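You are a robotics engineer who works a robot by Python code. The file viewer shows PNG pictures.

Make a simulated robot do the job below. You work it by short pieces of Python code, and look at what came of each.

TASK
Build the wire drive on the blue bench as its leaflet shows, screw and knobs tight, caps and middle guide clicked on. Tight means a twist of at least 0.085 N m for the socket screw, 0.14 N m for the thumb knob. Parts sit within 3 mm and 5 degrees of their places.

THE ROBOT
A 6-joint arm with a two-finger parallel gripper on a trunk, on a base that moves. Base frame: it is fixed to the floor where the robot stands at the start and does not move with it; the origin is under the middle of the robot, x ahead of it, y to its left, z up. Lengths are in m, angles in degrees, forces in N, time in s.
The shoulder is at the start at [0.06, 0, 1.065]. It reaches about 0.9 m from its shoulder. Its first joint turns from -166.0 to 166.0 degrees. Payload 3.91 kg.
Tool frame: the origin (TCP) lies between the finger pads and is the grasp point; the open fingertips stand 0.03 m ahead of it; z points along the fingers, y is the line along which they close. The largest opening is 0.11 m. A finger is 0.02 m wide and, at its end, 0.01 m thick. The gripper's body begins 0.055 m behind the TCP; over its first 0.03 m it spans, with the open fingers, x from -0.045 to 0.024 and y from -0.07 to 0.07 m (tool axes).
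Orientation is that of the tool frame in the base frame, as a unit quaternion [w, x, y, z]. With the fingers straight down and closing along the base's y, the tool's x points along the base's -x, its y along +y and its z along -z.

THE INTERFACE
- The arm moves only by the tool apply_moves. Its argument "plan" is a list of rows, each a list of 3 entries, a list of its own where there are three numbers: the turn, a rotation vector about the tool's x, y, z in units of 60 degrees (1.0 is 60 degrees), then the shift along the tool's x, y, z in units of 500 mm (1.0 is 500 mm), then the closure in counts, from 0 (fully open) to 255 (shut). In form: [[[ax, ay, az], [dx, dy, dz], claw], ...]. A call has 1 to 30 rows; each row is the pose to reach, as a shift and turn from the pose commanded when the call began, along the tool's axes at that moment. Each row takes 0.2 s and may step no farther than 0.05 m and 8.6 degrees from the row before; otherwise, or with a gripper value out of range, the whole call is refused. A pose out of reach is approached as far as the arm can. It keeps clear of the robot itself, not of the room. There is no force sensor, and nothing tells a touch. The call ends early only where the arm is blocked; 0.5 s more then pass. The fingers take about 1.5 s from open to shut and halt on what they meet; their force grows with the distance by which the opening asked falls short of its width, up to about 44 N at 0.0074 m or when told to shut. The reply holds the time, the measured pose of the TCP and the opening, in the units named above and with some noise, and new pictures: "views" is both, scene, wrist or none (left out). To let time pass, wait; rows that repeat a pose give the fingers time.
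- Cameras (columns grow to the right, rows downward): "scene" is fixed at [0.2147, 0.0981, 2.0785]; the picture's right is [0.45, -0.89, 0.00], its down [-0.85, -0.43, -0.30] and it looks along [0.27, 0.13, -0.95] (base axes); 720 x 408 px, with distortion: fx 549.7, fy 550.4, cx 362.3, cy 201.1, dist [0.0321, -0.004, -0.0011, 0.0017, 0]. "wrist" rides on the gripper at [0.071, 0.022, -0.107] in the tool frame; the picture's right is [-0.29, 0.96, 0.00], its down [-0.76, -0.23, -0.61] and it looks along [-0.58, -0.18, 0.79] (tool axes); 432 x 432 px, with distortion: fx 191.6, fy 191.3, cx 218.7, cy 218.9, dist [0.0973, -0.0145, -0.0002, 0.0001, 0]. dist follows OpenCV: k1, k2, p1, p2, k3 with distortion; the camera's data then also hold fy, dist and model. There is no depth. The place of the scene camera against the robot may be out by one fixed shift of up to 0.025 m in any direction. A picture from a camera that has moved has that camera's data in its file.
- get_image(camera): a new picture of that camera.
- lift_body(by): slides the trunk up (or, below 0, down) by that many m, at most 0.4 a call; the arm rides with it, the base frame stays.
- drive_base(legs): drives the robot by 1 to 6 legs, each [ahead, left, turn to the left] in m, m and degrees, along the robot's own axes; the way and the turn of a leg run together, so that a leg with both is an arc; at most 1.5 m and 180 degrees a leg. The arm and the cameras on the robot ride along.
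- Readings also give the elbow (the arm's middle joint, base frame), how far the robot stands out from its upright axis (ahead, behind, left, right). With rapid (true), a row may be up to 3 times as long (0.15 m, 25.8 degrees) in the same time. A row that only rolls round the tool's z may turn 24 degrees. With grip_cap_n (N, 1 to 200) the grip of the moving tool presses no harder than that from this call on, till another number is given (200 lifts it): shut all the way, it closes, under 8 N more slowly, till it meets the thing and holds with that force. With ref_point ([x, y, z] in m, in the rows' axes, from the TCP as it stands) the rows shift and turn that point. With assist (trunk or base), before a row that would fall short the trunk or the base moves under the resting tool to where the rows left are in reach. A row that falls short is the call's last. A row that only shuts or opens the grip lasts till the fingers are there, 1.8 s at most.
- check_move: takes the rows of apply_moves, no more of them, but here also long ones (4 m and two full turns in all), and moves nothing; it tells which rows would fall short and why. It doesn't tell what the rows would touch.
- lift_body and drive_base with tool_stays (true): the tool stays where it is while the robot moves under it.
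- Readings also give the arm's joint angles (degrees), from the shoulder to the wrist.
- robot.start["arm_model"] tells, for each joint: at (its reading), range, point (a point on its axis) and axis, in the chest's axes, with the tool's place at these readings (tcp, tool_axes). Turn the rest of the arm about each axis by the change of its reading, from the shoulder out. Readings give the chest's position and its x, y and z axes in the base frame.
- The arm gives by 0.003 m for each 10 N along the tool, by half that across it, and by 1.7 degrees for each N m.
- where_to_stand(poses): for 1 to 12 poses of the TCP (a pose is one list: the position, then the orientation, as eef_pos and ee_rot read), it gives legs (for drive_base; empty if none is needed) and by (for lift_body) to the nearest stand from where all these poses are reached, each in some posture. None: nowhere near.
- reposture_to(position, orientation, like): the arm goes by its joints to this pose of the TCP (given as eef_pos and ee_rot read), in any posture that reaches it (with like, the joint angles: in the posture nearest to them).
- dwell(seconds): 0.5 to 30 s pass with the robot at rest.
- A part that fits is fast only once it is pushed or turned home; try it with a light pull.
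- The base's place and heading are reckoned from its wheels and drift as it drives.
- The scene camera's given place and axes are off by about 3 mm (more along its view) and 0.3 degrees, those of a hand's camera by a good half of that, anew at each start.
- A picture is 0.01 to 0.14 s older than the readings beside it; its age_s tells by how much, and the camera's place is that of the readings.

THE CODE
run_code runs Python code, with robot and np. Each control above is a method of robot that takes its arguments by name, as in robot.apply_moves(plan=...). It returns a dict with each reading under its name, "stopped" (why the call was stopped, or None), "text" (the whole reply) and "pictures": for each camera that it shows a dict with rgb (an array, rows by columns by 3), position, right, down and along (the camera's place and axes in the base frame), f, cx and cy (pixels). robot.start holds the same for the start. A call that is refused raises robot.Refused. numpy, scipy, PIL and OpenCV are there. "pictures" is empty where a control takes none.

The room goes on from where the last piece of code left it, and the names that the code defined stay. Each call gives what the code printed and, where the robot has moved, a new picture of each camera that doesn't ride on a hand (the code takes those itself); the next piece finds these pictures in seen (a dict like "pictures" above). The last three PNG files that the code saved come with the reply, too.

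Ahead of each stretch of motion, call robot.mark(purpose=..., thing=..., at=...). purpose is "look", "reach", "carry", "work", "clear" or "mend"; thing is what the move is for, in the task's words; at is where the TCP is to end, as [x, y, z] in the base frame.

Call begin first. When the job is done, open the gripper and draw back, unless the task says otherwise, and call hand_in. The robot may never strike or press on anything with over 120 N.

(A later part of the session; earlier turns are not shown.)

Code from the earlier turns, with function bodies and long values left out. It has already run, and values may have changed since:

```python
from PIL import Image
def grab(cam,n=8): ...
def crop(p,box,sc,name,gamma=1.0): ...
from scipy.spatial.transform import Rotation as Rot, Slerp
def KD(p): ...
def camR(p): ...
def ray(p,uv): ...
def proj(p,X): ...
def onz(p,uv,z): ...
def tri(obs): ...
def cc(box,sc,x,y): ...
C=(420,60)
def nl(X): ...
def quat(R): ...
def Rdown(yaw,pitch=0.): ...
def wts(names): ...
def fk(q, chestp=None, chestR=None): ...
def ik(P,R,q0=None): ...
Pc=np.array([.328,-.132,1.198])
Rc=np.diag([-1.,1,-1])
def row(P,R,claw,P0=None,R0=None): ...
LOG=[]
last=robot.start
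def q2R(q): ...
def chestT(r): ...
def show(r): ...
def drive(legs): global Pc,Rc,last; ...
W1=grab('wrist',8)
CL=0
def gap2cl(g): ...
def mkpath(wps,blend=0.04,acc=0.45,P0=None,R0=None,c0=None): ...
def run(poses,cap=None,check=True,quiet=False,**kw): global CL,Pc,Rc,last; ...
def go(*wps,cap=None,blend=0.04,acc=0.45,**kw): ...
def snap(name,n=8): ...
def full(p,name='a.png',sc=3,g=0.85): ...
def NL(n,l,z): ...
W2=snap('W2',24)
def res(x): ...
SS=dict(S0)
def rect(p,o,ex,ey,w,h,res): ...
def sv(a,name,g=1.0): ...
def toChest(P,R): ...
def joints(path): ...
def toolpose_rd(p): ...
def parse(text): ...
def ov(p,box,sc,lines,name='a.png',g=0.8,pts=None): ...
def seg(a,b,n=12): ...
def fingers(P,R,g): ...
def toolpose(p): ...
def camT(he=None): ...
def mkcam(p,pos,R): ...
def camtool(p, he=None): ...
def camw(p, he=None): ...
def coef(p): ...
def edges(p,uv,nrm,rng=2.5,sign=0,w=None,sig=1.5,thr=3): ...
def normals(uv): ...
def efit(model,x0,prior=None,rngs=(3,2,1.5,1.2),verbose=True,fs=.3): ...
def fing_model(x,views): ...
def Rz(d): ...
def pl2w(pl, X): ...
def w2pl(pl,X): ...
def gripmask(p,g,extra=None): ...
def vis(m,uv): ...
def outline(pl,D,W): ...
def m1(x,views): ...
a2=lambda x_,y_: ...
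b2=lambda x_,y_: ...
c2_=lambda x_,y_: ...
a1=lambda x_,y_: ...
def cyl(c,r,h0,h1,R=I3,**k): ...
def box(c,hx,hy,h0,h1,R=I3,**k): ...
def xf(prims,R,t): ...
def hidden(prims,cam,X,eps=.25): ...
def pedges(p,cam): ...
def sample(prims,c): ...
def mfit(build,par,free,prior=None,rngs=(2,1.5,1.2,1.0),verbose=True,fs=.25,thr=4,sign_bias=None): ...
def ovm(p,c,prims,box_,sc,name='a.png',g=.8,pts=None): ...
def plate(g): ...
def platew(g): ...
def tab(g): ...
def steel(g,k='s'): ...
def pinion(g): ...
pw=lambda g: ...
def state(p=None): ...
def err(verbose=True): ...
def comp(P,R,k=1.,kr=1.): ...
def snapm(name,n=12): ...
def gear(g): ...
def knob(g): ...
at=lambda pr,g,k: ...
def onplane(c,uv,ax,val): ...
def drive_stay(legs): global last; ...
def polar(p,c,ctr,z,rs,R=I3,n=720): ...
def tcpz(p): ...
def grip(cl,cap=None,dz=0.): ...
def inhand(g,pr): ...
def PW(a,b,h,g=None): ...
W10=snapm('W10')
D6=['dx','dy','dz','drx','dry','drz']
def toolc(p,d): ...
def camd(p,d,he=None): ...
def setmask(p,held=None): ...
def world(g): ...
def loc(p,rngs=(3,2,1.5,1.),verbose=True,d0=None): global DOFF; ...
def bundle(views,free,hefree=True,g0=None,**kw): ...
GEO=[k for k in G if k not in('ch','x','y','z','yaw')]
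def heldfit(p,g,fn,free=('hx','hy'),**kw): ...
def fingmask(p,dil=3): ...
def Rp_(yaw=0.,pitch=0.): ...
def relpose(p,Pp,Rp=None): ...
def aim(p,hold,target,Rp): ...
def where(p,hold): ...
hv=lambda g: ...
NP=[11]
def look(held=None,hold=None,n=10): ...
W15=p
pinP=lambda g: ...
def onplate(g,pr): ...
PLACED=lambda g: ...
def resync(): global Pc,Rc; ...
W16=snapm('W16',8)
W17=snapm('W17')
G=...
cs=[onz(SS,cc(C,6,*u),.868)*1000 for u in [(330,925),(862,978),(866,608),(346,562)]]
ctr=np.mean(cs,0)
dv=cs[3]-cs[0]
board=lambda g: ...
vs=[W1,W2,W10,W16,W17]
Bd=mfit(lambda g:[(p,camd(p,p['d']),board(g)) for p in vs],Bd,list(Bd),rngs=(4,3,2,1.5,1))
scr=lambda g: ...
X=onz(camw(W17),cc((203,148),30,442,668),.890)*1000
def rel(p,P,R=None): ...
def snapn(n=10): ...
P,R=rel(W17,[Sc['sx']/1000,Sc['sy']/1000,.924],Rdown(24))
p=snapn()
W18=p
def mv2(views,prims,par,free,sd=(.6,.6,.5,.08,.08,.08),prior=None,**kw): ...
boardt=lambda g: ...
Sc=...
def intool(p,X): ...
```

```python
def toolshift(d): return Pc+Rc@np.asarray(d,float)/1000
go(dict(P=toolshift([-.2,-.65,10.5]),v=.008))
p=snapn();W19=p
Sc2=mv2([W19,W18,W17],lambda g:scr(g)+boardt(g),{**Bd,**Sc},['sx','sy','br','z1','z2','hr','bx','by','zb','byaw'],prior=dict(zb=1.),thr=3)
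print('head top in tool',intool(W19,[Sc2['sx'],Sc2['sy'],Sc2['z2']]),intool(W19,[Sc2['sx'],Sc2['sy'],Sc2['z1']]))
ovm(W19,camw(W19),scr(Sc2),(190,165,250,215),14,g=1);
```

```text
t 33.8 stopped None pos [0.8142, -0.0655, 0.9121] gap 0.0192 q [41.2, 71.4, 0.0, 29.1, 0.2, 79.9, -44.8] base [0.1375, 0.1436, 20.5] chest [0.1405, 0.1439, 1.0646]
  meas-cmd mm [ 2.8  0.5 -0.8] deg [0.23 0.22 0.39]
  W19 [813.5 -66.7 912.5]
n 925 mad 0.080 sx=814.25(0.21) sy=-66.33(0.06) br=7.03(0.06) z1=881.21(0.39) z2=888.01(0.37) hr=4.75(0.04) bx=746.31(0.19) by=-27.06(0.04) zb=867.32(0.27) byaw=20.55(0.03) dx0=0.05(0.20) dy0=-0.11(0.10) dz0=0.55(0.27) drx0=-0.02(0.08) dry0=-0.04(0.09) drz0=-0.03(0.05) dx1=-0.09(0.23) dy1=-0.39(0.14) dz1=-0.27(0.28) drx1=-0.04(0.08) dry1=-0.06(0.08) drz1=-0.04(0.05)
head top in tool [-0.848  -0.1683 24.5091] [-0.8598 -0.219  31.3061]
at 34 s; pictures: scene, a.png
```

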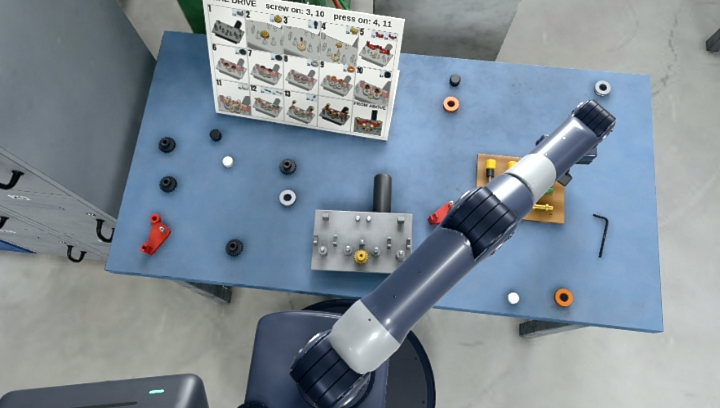

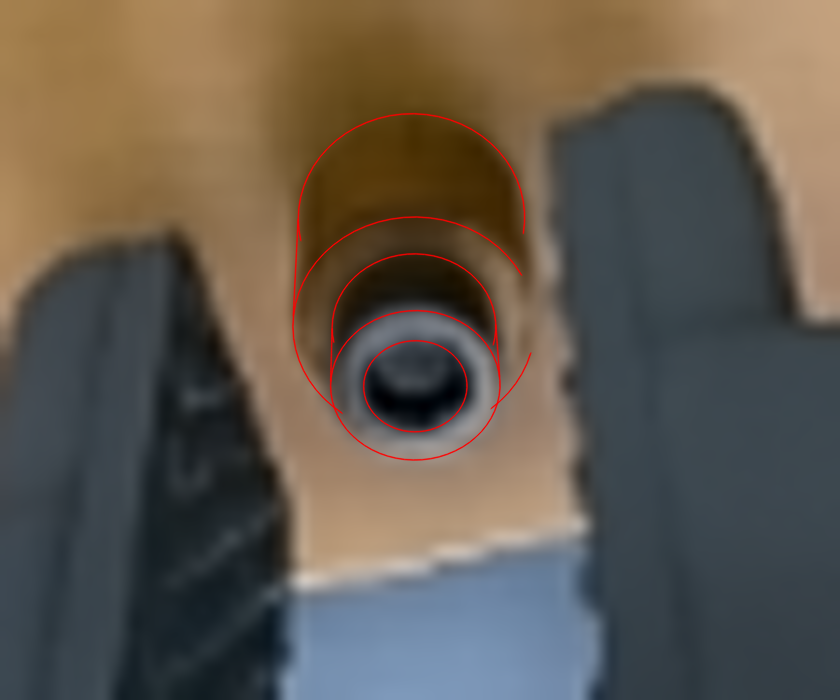

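```python
P=toolshift([-.8,0,0]);run([(P,Rc,CL),(P,Rc,255)],cap=30)
p=snapn();W20=p
Sc3=mv2([W20,W19,W18],lambda g:scr(g)+boardt(g),{**Bd,**Sc2},['sx','sy','bx','by','zb','byaw'],prior=dict(zb=1.),thr=3,verbose=False)
robot.mark(purpose='carry',thing='socket screw',at=[float(v) for v in PW(G['a0'],0,70)])
assert .006<last['finger_gap']<.012
go(dict(P=Pc+[0,0,.03],v=.012))
p=snapn();W21=p
a=ov(W20,(195,165,245,215),16,[],None);b=ov(W21,(195,165,245,215),16,[],None);Image.fromarray(np.hstack([a,b])).save('a.png')
```

```text
t 34.9 stopped None pos [0.814, -0.0651, 0.9138] gap 0.0084 q [41.1, 70.8, 0.0, 30.1, 0.2, 78.9, -44.8] base [0.1375, 0.1436, 20.5] chest [0.1404, 0.1439, 1.0646]
  meas-cmd mm [1.8 0.6 0.9] deg [-0.01 -0.3   0.28]
  W20 [814.4 -64.5 914.3]
t 36.2 stopped None pos [0.8141, -0.0656, 0.9421] gap 0.0084 q [41.2, 69.0, 0.0, 28.6, 0.2, 82.2, -44.8] base [0.1375, 0.1436, 20.5] chest [0.1404, 0.144, 1.0646]
  meas-cmd mm [ 1.9  0.1 -0.8] deg [-0.01 -0.3   0.28]
  W21 [813.7 -65.4 941.6]
at 36 s; pictures: scene, a.png
```

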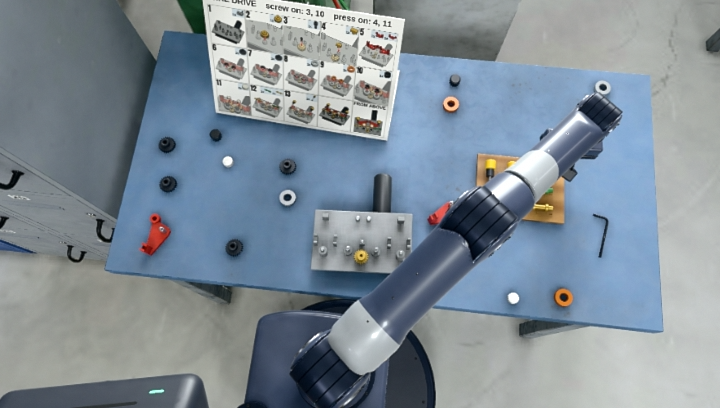

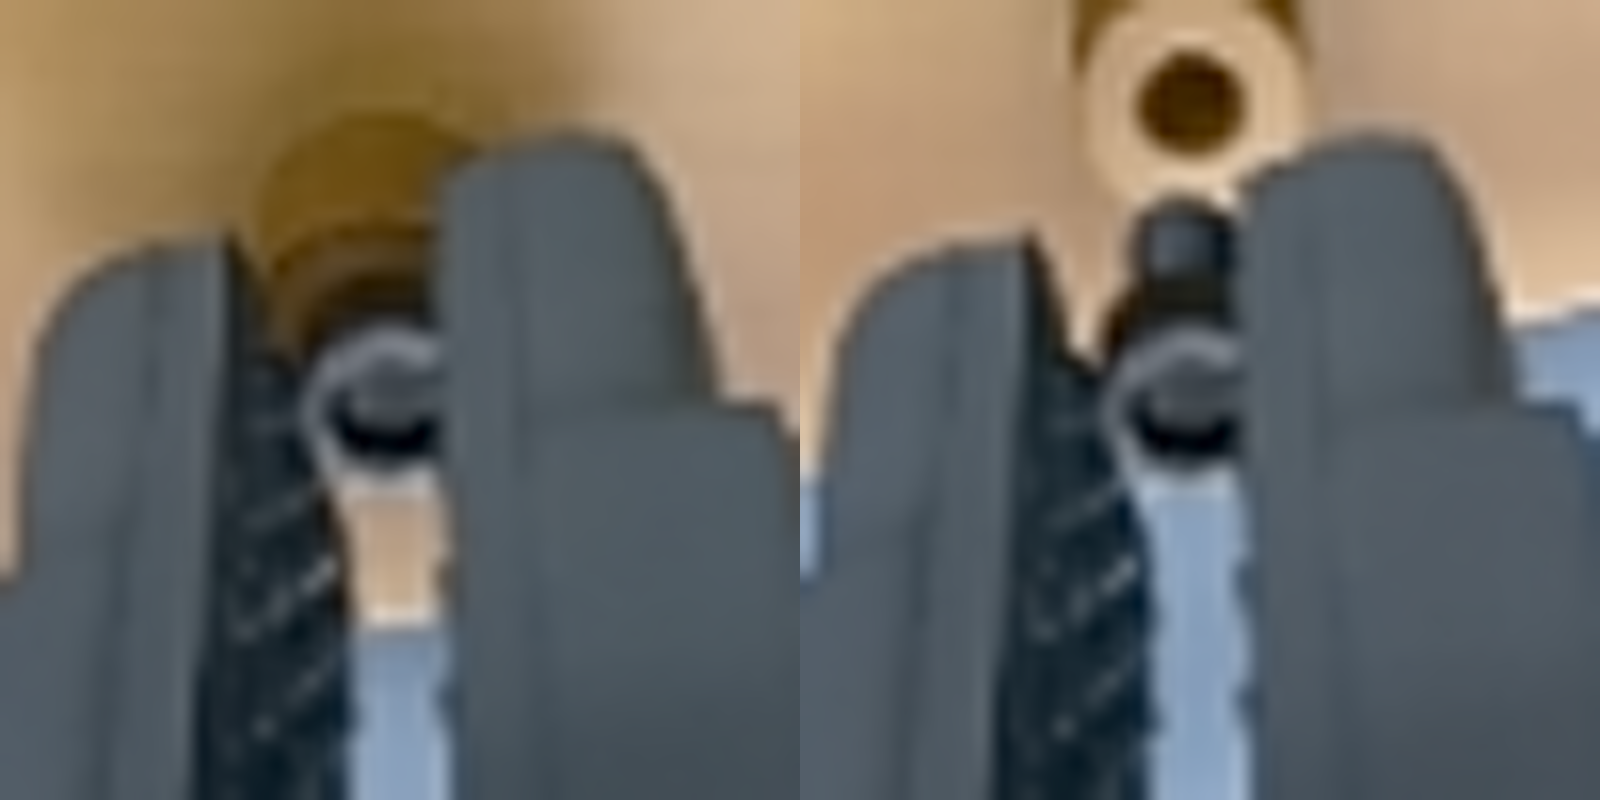

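```python
print(intool(W20,[Sc3['sx'],Sc3['sy'],Sc3['z2']]),intool(W20,[Sc3['sx'],Sc3['sy'],Sc3['z1']]))
def screw(g): return [cyl((0,0),g['sr_'],-g['sl'],0,n=30),cyl((0,0),g['hr_'],0,g['hh'],n=30),cyl((0,0),2.9,0,g['hh'],hole=1,wt=.5)]
Hs=dict(sr_=2.9,sl=12.,hr_=4.85,hh=6.3,hx=0.,hy=-.2,hz=31.6,rx=0.,ry=0.)
Hs=heldfit(W21,Hs,screw,free=('hx','hy','sl','sr_'),thr=3)
ovm(dict(W21,gm=fingmask(W21)),camtool(W21),inhand(Hs,screw(Hs)),(200,168,240,205),22,g=.8);
yaw0=183.
path=mkpath([dict(P=Pc+[-.03,.01,.04],R=Rdown(35),b=.03),dict(P=PW(-10,-130,115),R=Rdown(140),b=.08),dict(P=PW(G['a0'],0,104),R=Rdown(yaw0),b=.012,v=.03),dict(P=PW(G['a0'],0,84),v=.015)])
print(len(path));print(joints(path)[::3].round(0),joints(path)[-1].round(0))
```

```text
[-0.5367 -0.9292 26.253 ] [-0.5012 -0.9337 33.0501]
n 63 mad 0.124 hx=0.02(0.12) hy=0.22(0.13) sl=11.07(0.76) sr_=3.69(0.22)
23
[[  41.   67.    0.   31.    0.   82.  -46.    0.]
 [  41.   53.    0.   52.   -0.   75.  -67.    0.]
 [  39.   41.    0.   71.   -0.   67.  -89.    0.]
 [  37.   31.    0.   87.   -0.   62. -111.    0.]
 [  34.   20.    0.  100.   -0.   59. -132.    0.]
 [  28.   11.    0.  111.   -0.   58. -151.    0.]
 [  17.    4.    0.  120.   -0.   56. -164.    0.]
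 [   7.    3.    0.  124.   -0.   53. -169.    0.]] [   7.    4.    0.  125.   -0.   51. -169.    0.]
at 36 s; pictures: a.png
```

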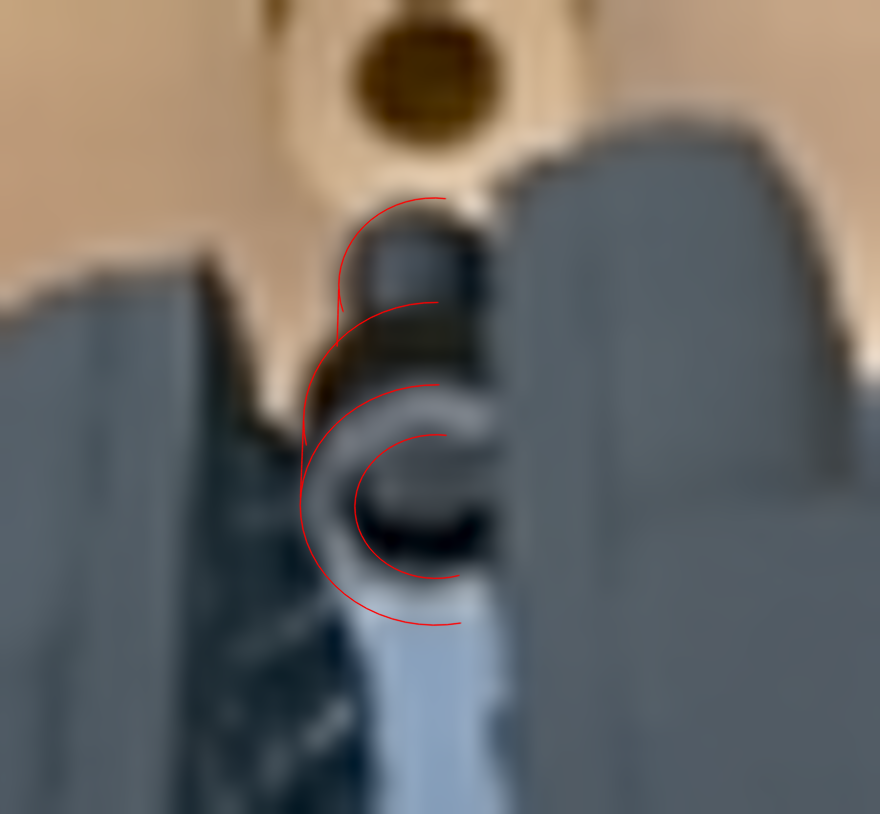

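```python
Hs.update(hz=32.7,sr_=3.0,sl=12.5)
Hs=heldfit(W21,Hs,screw,free=('hx','hy','sl'),thr=3)
yaw0=180.
go(dict(P=Pc+[-.03,.01,.04],R=Rdown(35),b=.03),dict(P=PW(-10,-130,115),R=Rdown(140),b=.08),dict(P=PW(G['a0'],0,104),R=Rdown(yaw0),b=.012,v=.03),dict(P=PW(G['a0'],0,83),v=.015))
tip=lambda g:hv(g)+[0,0,g['sl']]
p=look(inhand(Hs,screw(Hs)),tip(Hs))
ovm(p,camd(p,p['d']),world(G),(60,20,400,260),5,g=1);
```

```text
n 65 mad 0.116 hx=-0.51(0.11) hy=-0.30(0.13) sl=12.73(0.56)
t 41.8 stopped None pos [0.4279, 0.2207, 0.9893] gap 0.0084 q [7.4, 4.3, 0.0, 125.0, 0.2, 50.9, -167.2] base [0.1375, 0.1436, 20.5] chest [0.1384, 0.1452, 1.0639]
  meas-cmd mm [ 0.3 -0.2  0.5] deg [0.   0.11 0.11]
n 1396 mad 0.246 dx=-0.66(0.07) dy=-0.98(0.07) dz=0.09(0.08) drx=0.10(0.05) dry=-0.17(0.05) drz=0.04(0.01)
  tool in plate [-38.26  -0.51  83.07] tilt [ -0.01  -0.33 156.13]
  held at [-38.56   0.16  37.64]
  true-cmd [-0.54 -0.51  0.07] W22
at 42 s; pictures: scene, a.png
```

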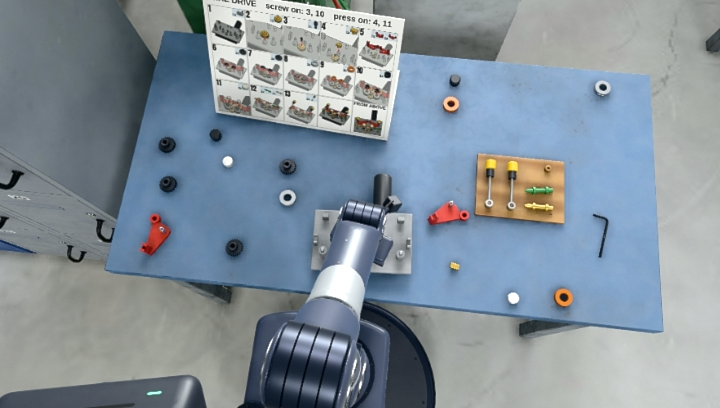

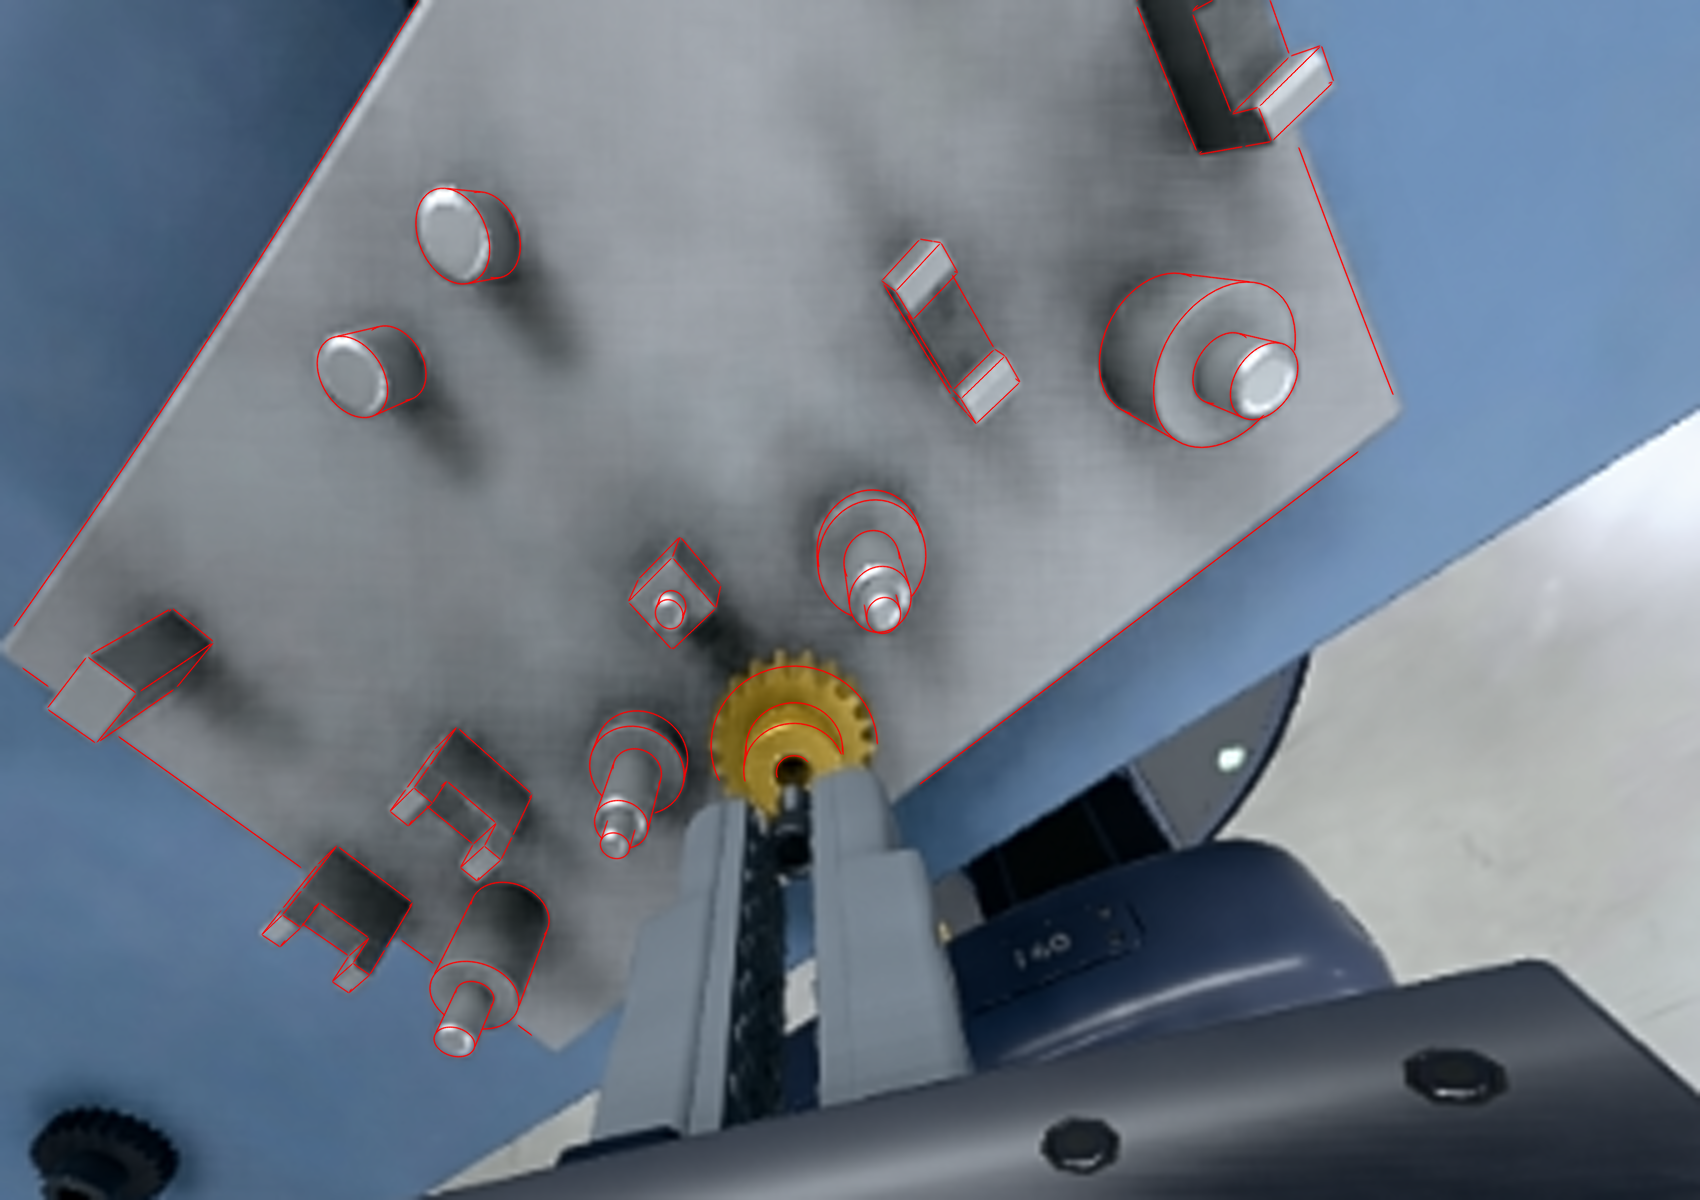

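```python
W22=p;W22['placed']=pinP
G=bundle([(W1,0),(W2,0),(W10,1),(W15,1),(W16,1),(W22,1)],[k for k in GEO if k not in('r0c','h0c','r0','h0','r0h','W')]+['x','y','z','yaw','pa','pb','ph2','phr','pri'],rngs=(1.5,1.2,1))
loc(W22,d0=W22['d'])
Hs2=heldfit(W22,Hs,screw,free=('hx','hy','sl'),thr=3)
a=ovm(dict(W22,gm=fingmask(W22)),camtool(W22),inhand(Hs,screw(Hs)),(195,155,245,205),16,None,g=.6)
b=ovm(W22,camd(W22,W22['d']),world(G),(195,145,245,195),16,None,g=.6);Image.fromarray(np.hstack([a,b])).save('a.png')
print(where(W22,tip(Hs)))
```

```text
n 7567 mad 0.152 D=133.53(0.08) T=7.82(0.19) a0=-37.70(0.07) a1=-23.53(0.04) b1=30.06(0.03) r1c=9.58(0.03) h1c=7.53(0.12) r1=4.82(0.03) h1=30.99(0.12) r1s=2.52(0.05) h1s=38.98(0.17) am=-5.08(0.04) mx=5.30(0.07) my=5.42(0.06) hm=14.10(0.16) rm=2.55(0.07) hmp=20.05(0.25) ap=46.94(0.06) bp=12.07(0.04) rp=4.74(0.03) hp=20.04(0.15) at=-31.12(0.04) bt=82.26(0.04) rt=8.89(0.02) ht=30.95(0.09) rtp=3.78(0.02) htp=46.50(0.09) bf1=57.93(0.04) bf2=99.98(0.05) fw=3.56(0.02) fi=5.65(0.04) fo=9.76(0.03) hf=28.14(0.09) hs=18.87(0.11) ar=46.98(0.07) rx=3.76(0.06) ry=6.85(0.06) hr=26.98(0.16) x=462.04(0.49) y=236.37(0.49) z=905.88(0.29) yaw=24.15(0.07) pa=-37.68(0.06) pb=0.33(0.06) ph2=19.35(0.14) phr=9.06(0.04) pri=3.20(0.06) dx0=-0.30(0.50) dy0=-0.20(0.50) dz0=0.11(0.34) drx0=0.01(0.07) dry0=-0.08(0.07) drz0=-0.04(0.07) dx1=0.27(0.49) dy1=0.20(0.49) dz1=-0.23(0.29) drx1=-0.02(0.05) dry1=-0.15(0.05) drz1=0.05(0.07) dx2=0.53(0.49) dy2=-0.86(0.49) dz2=0.56(0.29) drx2=0.11(0.05) dry2=0.07(0.06) drz2=0.11(0.07) dx3=1.39(0.49) dy3=0.64(0.50) dz3=0.76(0.29) drx3=0.07(0.05) dry3=-0.10(0.06) drz3=0.08(0.07) dx4=0.85(0.52) dy4=-0.37(0.50) dz4=0.51(0.33) drx4=-0.22(0.06) dry4=-0.05(0.07) drz4=0.18(0.08) dx5=-0.71(0.49) dy5=-0.84(0.49) dz5=0.26(0.29) drx5=0.00(0.05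) dry5=-0.20(0.06) drz5=0.04(0.07)
n 1396 mad 0.185 dx=-0.70(0.06) dy=-0.75(0.07) dz=0.36(0.07) drx=-0.08(0.05) dry=-0.20(0.05) drz=0.05(0.01)
  tool in plate [-38.19  -0.26  83.3 ] tilt [  0.02  -0.08 156.13]
n 62 mad 0.133 hx=0.21(0.13) hy=-0.17(0.12) sl=11.33(0.61)
[-38.5403   0.266   37.8751]
at 42 s; pictures: a.png
```

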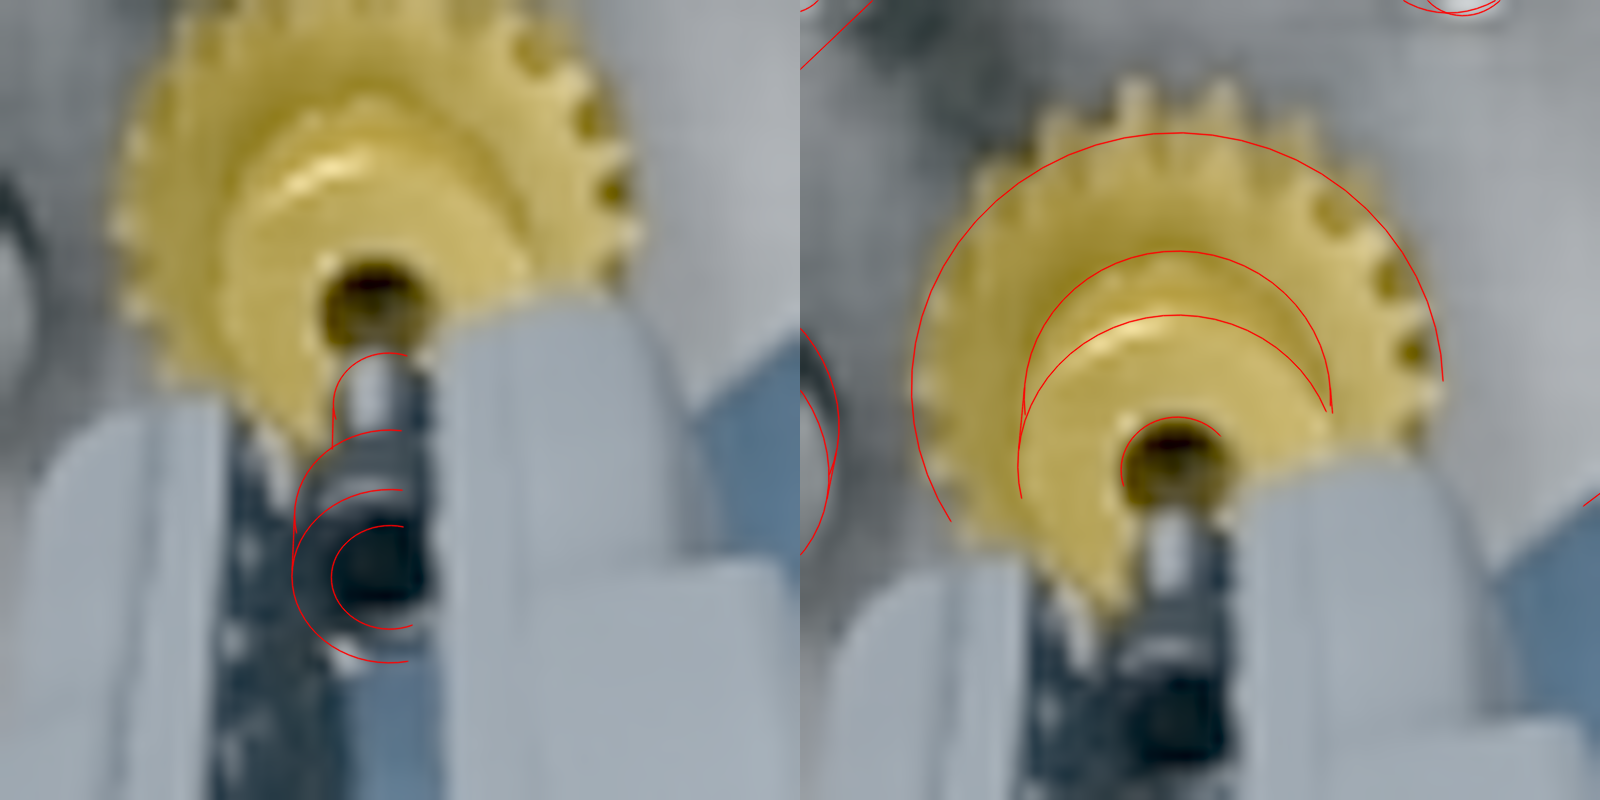

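```python
Hs.update(hx=-.2,hy=-.25,sl=12.)
Rt=Rp_(156.)
P,R=aim(W22,tip(Hs),[-37.7,.2,29.],Rt)
go(dict(P=P,R=R,v=.008))
p=look(inhand(Hs,screw(Hs)),tip(Hs))
def zoomheld(p,held,box_=(195,155,245,205),sc=16,g=.6,name='a.png'):
    a=ovm(dict(p,gm=fingmask(p)),camtool(p),held,box_,sc,None,g=g);b=ovm(p,camd(p,p['d']),world(G),box_,sc,None,g=g);Image.fromarray(np.hstack([a,b])).save(name)
zoomheld(p,inhand(Hs,screw(Hs)))
```

```text
t 42.5 stopped None pos [0.4281, 0.2213, 0.9788] gap 0.0084 q [7.4, 6.1, 0.0, 125.5, 0.2, 48.5, -167.2] base [0.1375, 0.1436, 20.5] chest [0.1385, 0.1452, 1.0639]
  meas-cmd mm [ 0.  -0.  -0.4] deg [0.05 0.25 0.24]
n 1333 mad 0.204 dx=-1.37(0.05) dy=-0.75(0.06) dz=-0.22(0.07) drx=-0.04(0.04) dry=-0.14(0.05) drz=0.21(0.01)
  tool in plate [-36.91  -0.55  73.38] tilt [ -0.06  -0.09 156.14]
  held at [-36.95  -0.19  28.68]
  true-cmd [ 0.23 -0.72  0.02] W23
at 43 s; pictures: scene, a.png
```

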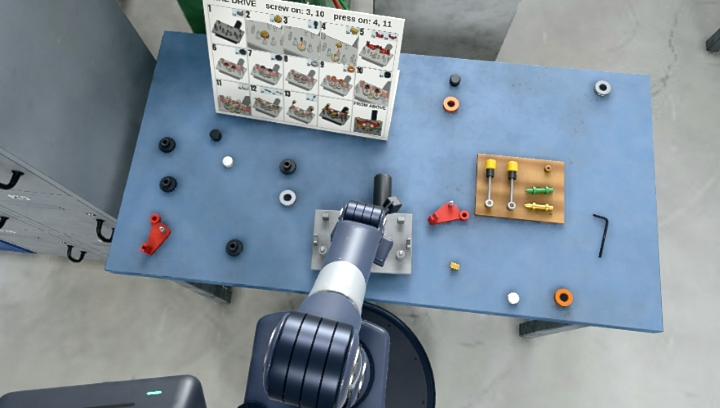

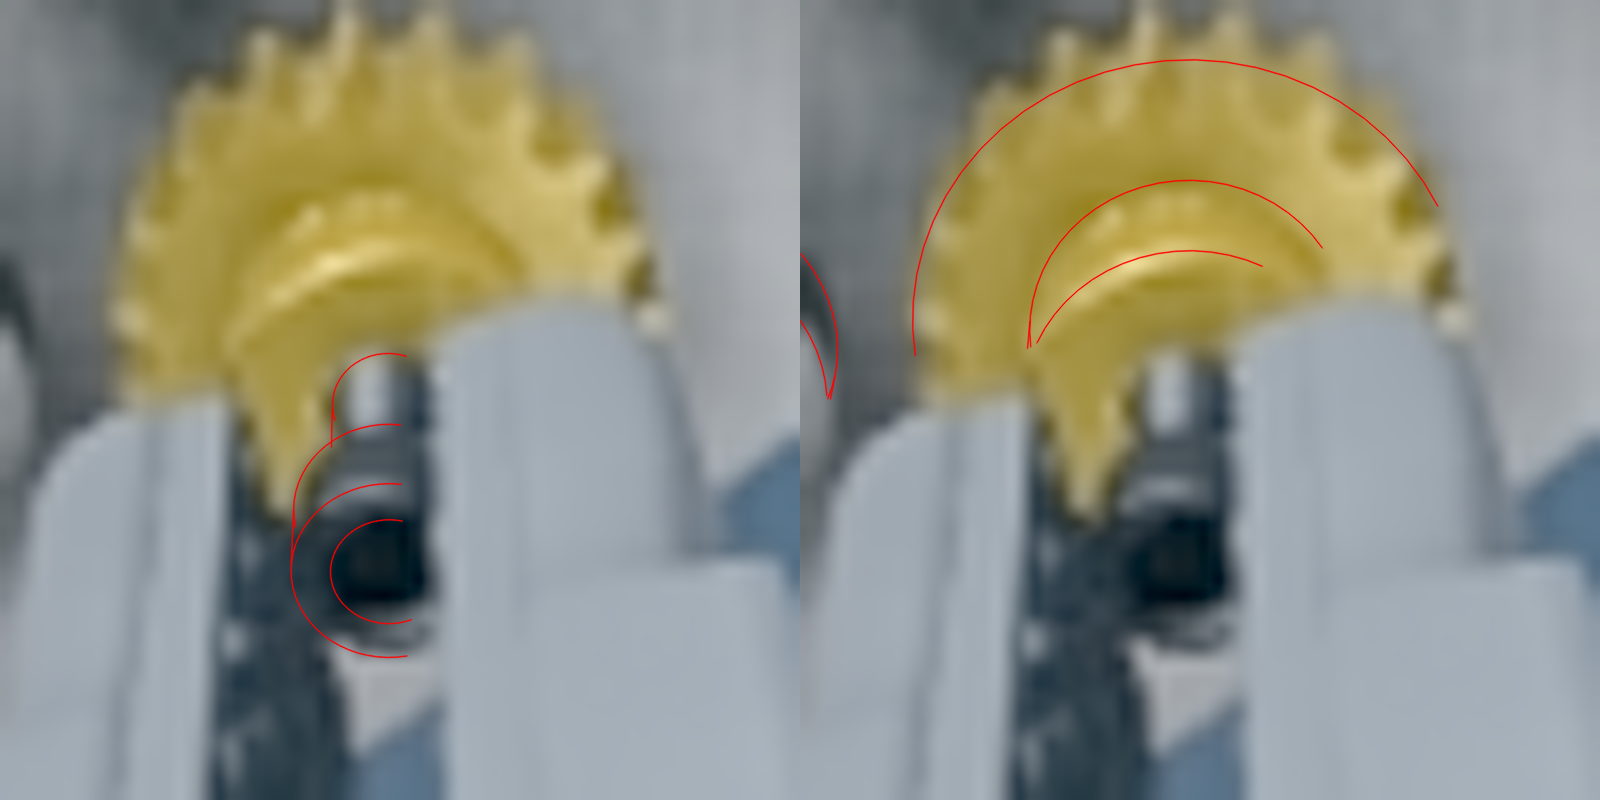

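```python
P,R=aim(p,tip(Hs),[-37.8,.2,28.2],p['Rp'])
go(dict(P=P,R=R,v=.005))
p=look(inhand(Hs,screw(Hs)),tip(Hs))
```

```text
t 43.0 stopped None pos [0.4279, 0.2212, 0.9791] gap 0.0084 q [7.4, 6.1, 0.0, 125.8, 0.2, 48.2, -167.1] base [0.1375, 0.1436, 20.5] chest [0.1384, 0.1452, 1.0639]
  meas-cmd mm [ 0.7 -0.1  0.3] deg [0.05 0.14 0.24]
n 1337 mad 0.207 dx=-1.53(0.05) dy=-0.83(0.06) dz=0.98(0.07) drx=0.08(0.04) dry=-0.19(0.05) drz=0.11(0.01)
  tool in plate [-37.81  -0.26  72.32] tilt [ -0.19  -0.16 156.14]
  held at [-37.76   0.11  27.62]
  true-cmd [ 0.18 -0.83 -0.56] W24
at 43 s; pictures: scene
```

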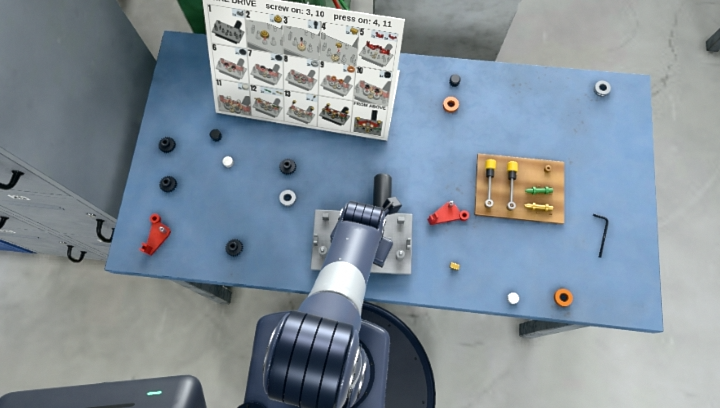

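```python
P,R=aim(p,tip(Hs),[-37.85,.2,23.6],p['Rp'])
go(dict(P=P,R=R,v=.003))
p=look(inhand(Hs,screw(Hs)),tip(Hs));heldfit(p,Hs,screw,thr=3)
zoomheld(p,inhand(Hs,screw(Hs)))
```

```text
t 43.7 stopped None pos [0.4285, 0.2205, 0.9743] gap 0.0084 q [7.5, 6.8, 0.0, 126.0, 0.2, 47.3, -167.2] base [0.1375, 0.1436, 20.5] chest [0.1385, 0.1452, 1.0639]
  meas-cmd mm [ 1.5 -0.9 -0.4] deg [0.05 0.25 0.24]
n 1281 mad 0.205 dx=-0.41(0.05) dy=-0.78(0.05) dz=-0.27(0.07) drx=-0.00(0.04) dry=-0.30(0.05) drz=0.05(0.01)
  tool in plate [-37.67  -0.66  68.16] tilt [ -0.04  -0.18 156.15]
  held at [-37.71  -0.26  23.46]
  true-cmd [ 0.41 -1.31 -0.7 ] W25
n 54 mad 0.200 hx=-0.03(0.14) hy=0.09(0.13)
at 44 s; pictures: scene, a.png
```

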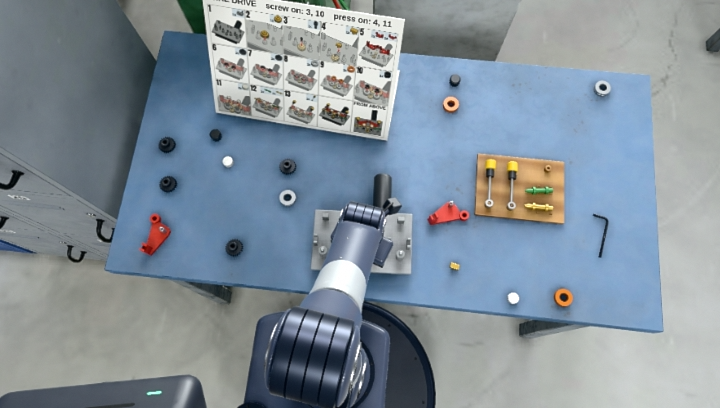

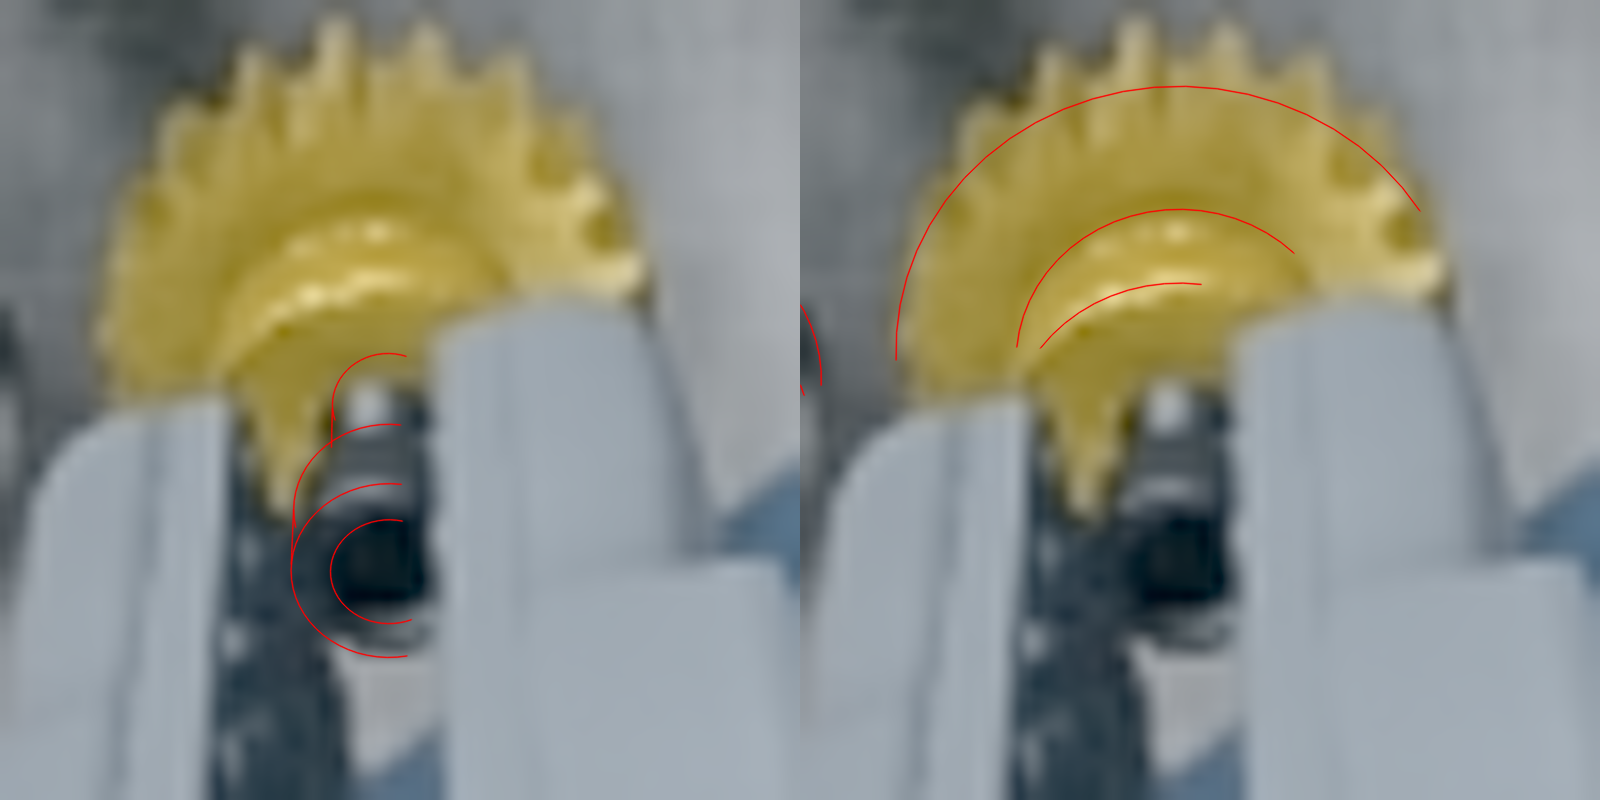

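```python
Wprev=p
P,R=aim(p,tip(Hs),[-37.75,.1,19.5],p['Rp'])
go(dict(P=P,R=R,v=.003))
p=look(inhand(Hs,screw(Hs)),tip(Hs));heldfit(p,Hs,screw,thr=3)
def side(ps,box_=(195,155,245,205),sc=12,g=.6,name='a.png'): Image.fromarray(np.hstack([ov(q,box_,sc,[],None,g) for q in ps])).save(name)
side([Wprev,p])
```

```text
t 44.4 stopped None pos [0.4269, 0.2215, 0.9706] gap 0.0084 q [7.3, 7.4, 0.0, 126.4, 0.2, 46.4, -167.1] base [0.1375, 0.1436, 20.5] chest [0.1384, 0.1452, 1.0639]
  meas-cmd mm [ 0.  -0.2 -0.2] deg [0.05 0.14 0.24]
n 1278 mad 0.222 dx=-0.45(0.05) dy=-1.39(0.05) dz=-1.09(0.07) drx=0.01(0.04) dry=-0.26(0.05) drz=0.07(0.01)
  tool in plate [-37.78   0.05  64.52] tilt [ -0.08  -0.09 156.13]
  held at [-37.8    0.4   19.82]
  true-cmd [ 0.34 -0.96 -0.38] W26
n 59 mad 0.190 hx=0.17(0.13) hy=-0.00(0.13)
at 44 s; pictures: scene, a.png
```

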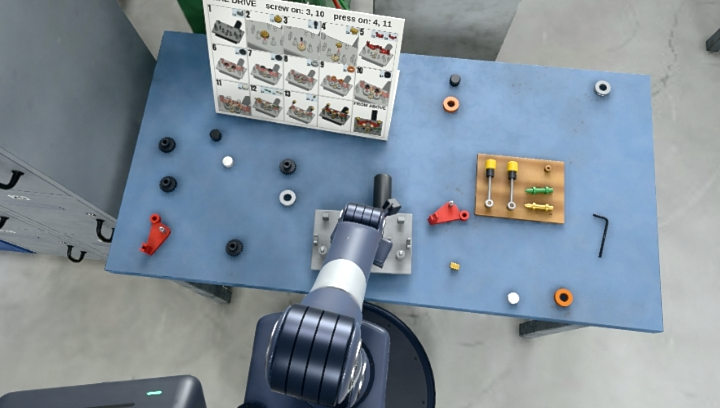

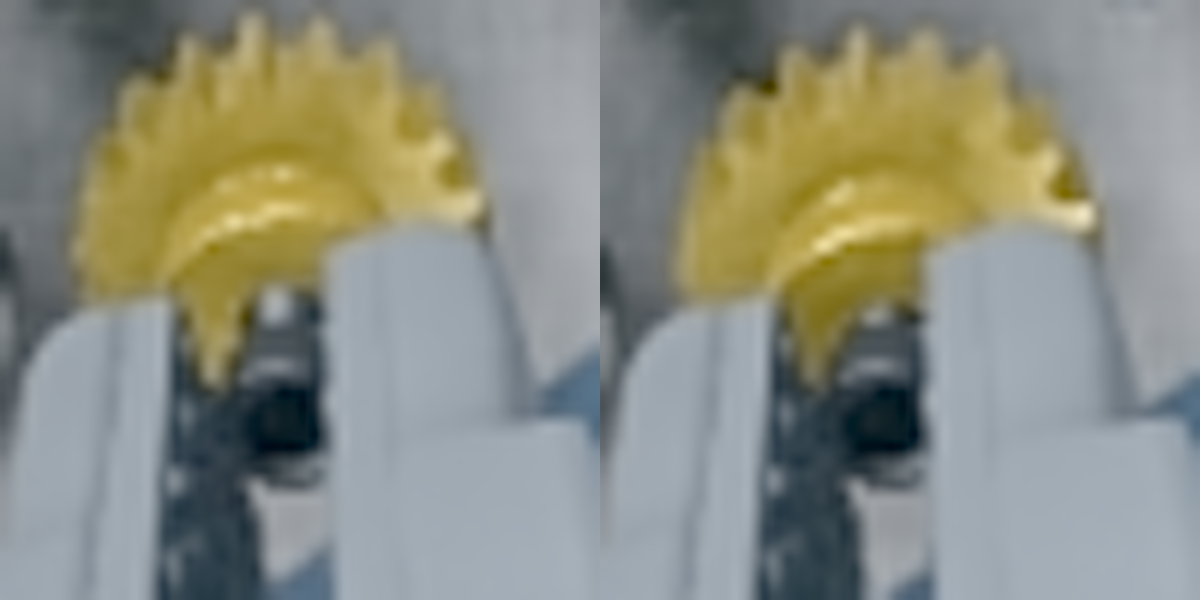

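```python
Wprev=p
P,R=aim(p,tip(Hs),[-37.75,.2,17.2],p['Rp'])
go(dict(P=P,R=R,v=.003))
p=look(inhand(Hs,screw(Hs)),tip(Hs));heldfit(p,Hs,screw,thr=3)
side([Wprev,p])
```

```text
t 45.0 stopped None pos [0.4278, 0.2204, 0.9687] gap 0.0084 q [7.2, 7.7, 0.0, 126.5, 0.2, 46.0, -166.9] base [0.1375, 0.1436, 20.5] chest [0.1384, 0.1451, 1.0639]
  meas-cmd mm [ 0.8 -1.1  0.5] deg [0.05 0.25 0.24]
n 1251 mad 0.218 dx=-1.20(0.04) dy=-1.70(0.05) dz=-0.61(0.06) drx=0.14(0.04) dry=-0.23(0.04) drz=0.17(0.01)
  tool in plate [-38.23   0.26  62.38] tilt [ -0.06  -0.22 156.16]
  held at [-38.25   0.68  17.68]
  true-cmd [-0.17 -0.55  0.1 ] W27
n 60 mad 0.168 hx=0.25(0.11) hy=0.06(0.13)
at 45 s; pictures: scene, a.png
```

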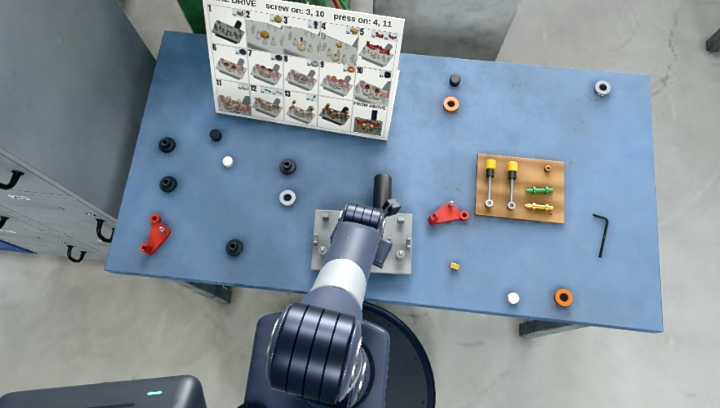

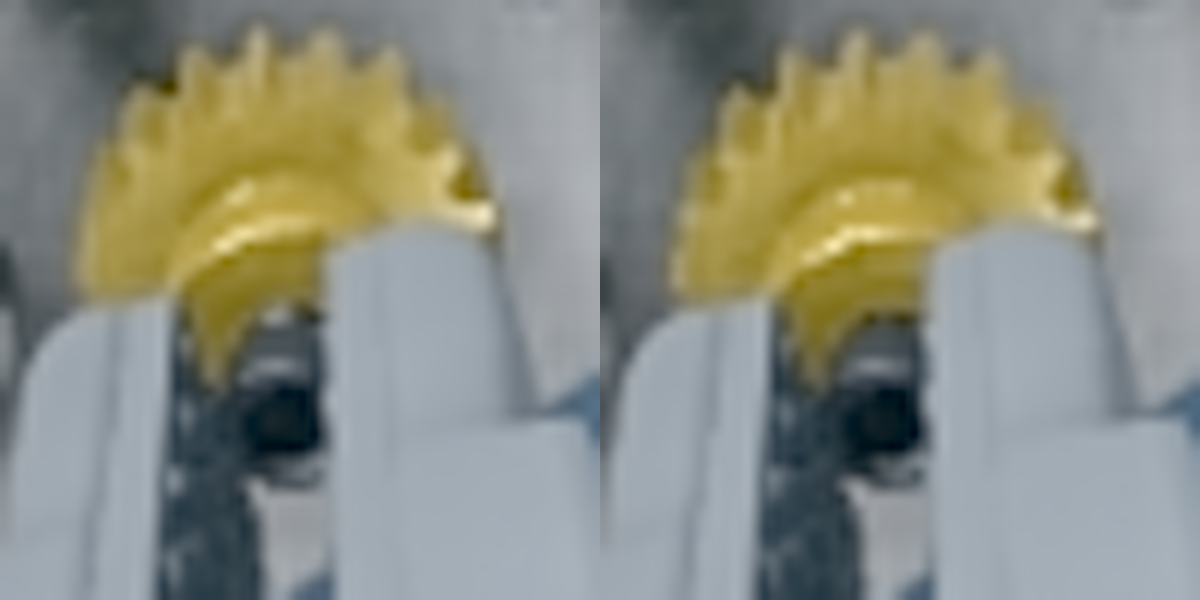

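```python
def rollrows(deg,P0=None,R0=None,cl=None,step=22.):
    P0=Pc if P0 is None else P0;R0=Rc if R0 is None else R0;cl=CL if cl is None else cl
    n=int(np.ceil(abs(deg)/step))+1;w=np.ones(n);w[0]=w[-1]=.5
    if n==2: w[:]=1
    a=np.cumsum(w)/w.sum()*deg
    return [(P0,R0@Rz(t),cl) for t in a]
def yawlag(p):
    Rcp=Rz(G['yaw']).T@p['Rc'];v=Rot.from_matrix(p['Rp']@Rcp.T).as_rotvec(degrees=True);print('  rot true-cmd',v.round(2),'q6',p['rd']['joint angles'][6]);return v[2]
yawlag(p)
robot.mark(purpose='work',thing='socket screw',at=[float(v) for v in Pc])
P=Pc+Rz(G['yaw'])@np.array([.3,-.3,-1.6])/1000
run([(P,Rc,CL)]+rollrows(328,P0=P))
p=look(inhand(Hs,screw(Hs)),tip(Hs));heldfit(p,Hs,screw,thr=3);yawlag(p)
side([Wprev,p])
```

```text
rot true-cmd [ 0.2  -0.08  0.44] q6 -166.9
Traceback (most recent call last):
  File "code56", line 13, in <module>
    run([(P,Rc,CL)]+rollrows(328,P0=P))
    ~~~^^^^^^^^^^^^^^^^^^^^^^^^^^^^^^^^
  File "code12", line 38, in run
    if 'every row is in reach' not in c: raise RuntimeError(c)
                                         ^^^^^^^^^^^^^^^^^^^^^
RuntimeError: would fall short: row 10, 11, 12, 13, 14, 15, 16, 17 (row 10: joint 6 at its end (1 is at the shoulder); short by 0.002 m and 167.0 degrees; another posture of the arm reaches the last pose; with assist the robot looks for a place from which the rows are in reach)
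at 45 s; pictures: scene
```

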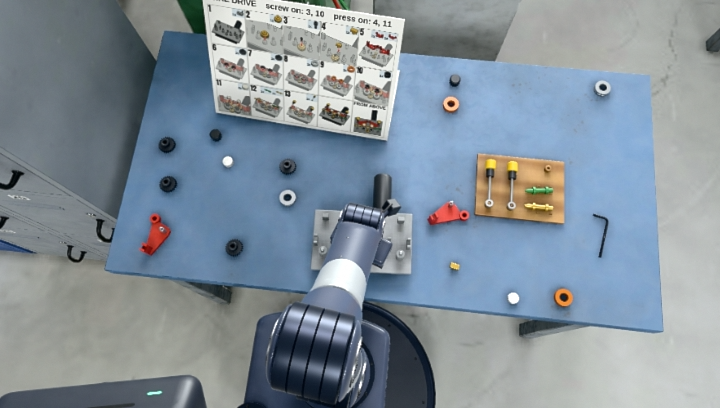

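```python
def mkplan(part):
    plan=[];prev=np.zeros(3)
    for q in part:
        r_=row(*q);v=np.array(r_[0])*60;n=np.linalg.norm(v)
        if n>1e-6:
            c=[v,v-v/n*360];v=min(c,key=lambda u:np.linalg.norm(u-prev))
        prev=v;r_[0]=[0. if abs(t)<1e-7 else float(t/60) for t in v];plan.append(r_)
    return plan
def run(poses,cap=None,check=True,quiet=False,**kw):
    global Pc,Rc,CL,last
    while poses:
        k=len(poses) if len(poses)<=30 else (30 if len(poses)>45 else (len(poses)+1)//2)
        part,poses=poses[:k],poses[k:]
        plan=mkplan(part)
        if check:
            c=robot.check_move(plan=plan)['text']
            if 'every row is in reach' not in c: raise RuntimeError(c)
        a=dict(plan=plan,views='none',**kw)
        if cap is not None: a['grip_cap_n']=cap
        r=robot.apply_moves(**a);last=r;LOG.append(('move',part,r['text']))
        Pc,Rc,CL=np.array(part[-1][0]),part[-1][1],int(round(part[-1][2]))
        if r['stopped']:
            print(r['text']);raise RuntimeError('stopped: '+str(r['stopped']))
    if not quiet: print('t',r['time'],'gap',r['finger_gap'],'q',r['joint angles'],'meas-cmd',((np.array(r['eef_pos'])-Pc)*1000).round(1),np.degrees(Rot.from_matrix(q2R(r['ee_rot'])@Rc.T).as_rotvec()).round(2))
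    return r
Wprev=p
run([(P,Rc,CL)]+rollrows(328,P0=P))
p=look(inhand(Hs,screw(Hs)),tip(Hs));heldfit(p,Hs,screw,thr=3);yawlag(p)
side([Wprev,p])
```

```text
t 48.7 gap 0.0084 q [7.0, 7.8, 0.0, 126.6, -0.2, 45.6, 161.4] meas-cmd [ 1.  -0.6  0.3] [-0.12  0.21  0.29]
n 1313 mad 0.223 dx=-0.84(0.04) dy=-1.25(0.04) dz=-1.15(0.05) drx=0.16(0.03) dry=0.09(0.05) drz=0.32(0.01)
  tool in plate [-38.14  -0.05  61.52] tilt [  -0.24    0.1  -171.68]
  held at [-38.5    0.21  16.82]
  true-cmd [-0.37 -0.56  0.84] W28
n 63 mad 0.155 hx=0.05(0.11) hy=-0.34(0.11)
  rot true-cmd [0.11 0.16 0.6 ] q6 161.4
at 49 s; pictures: scene, a.png
```

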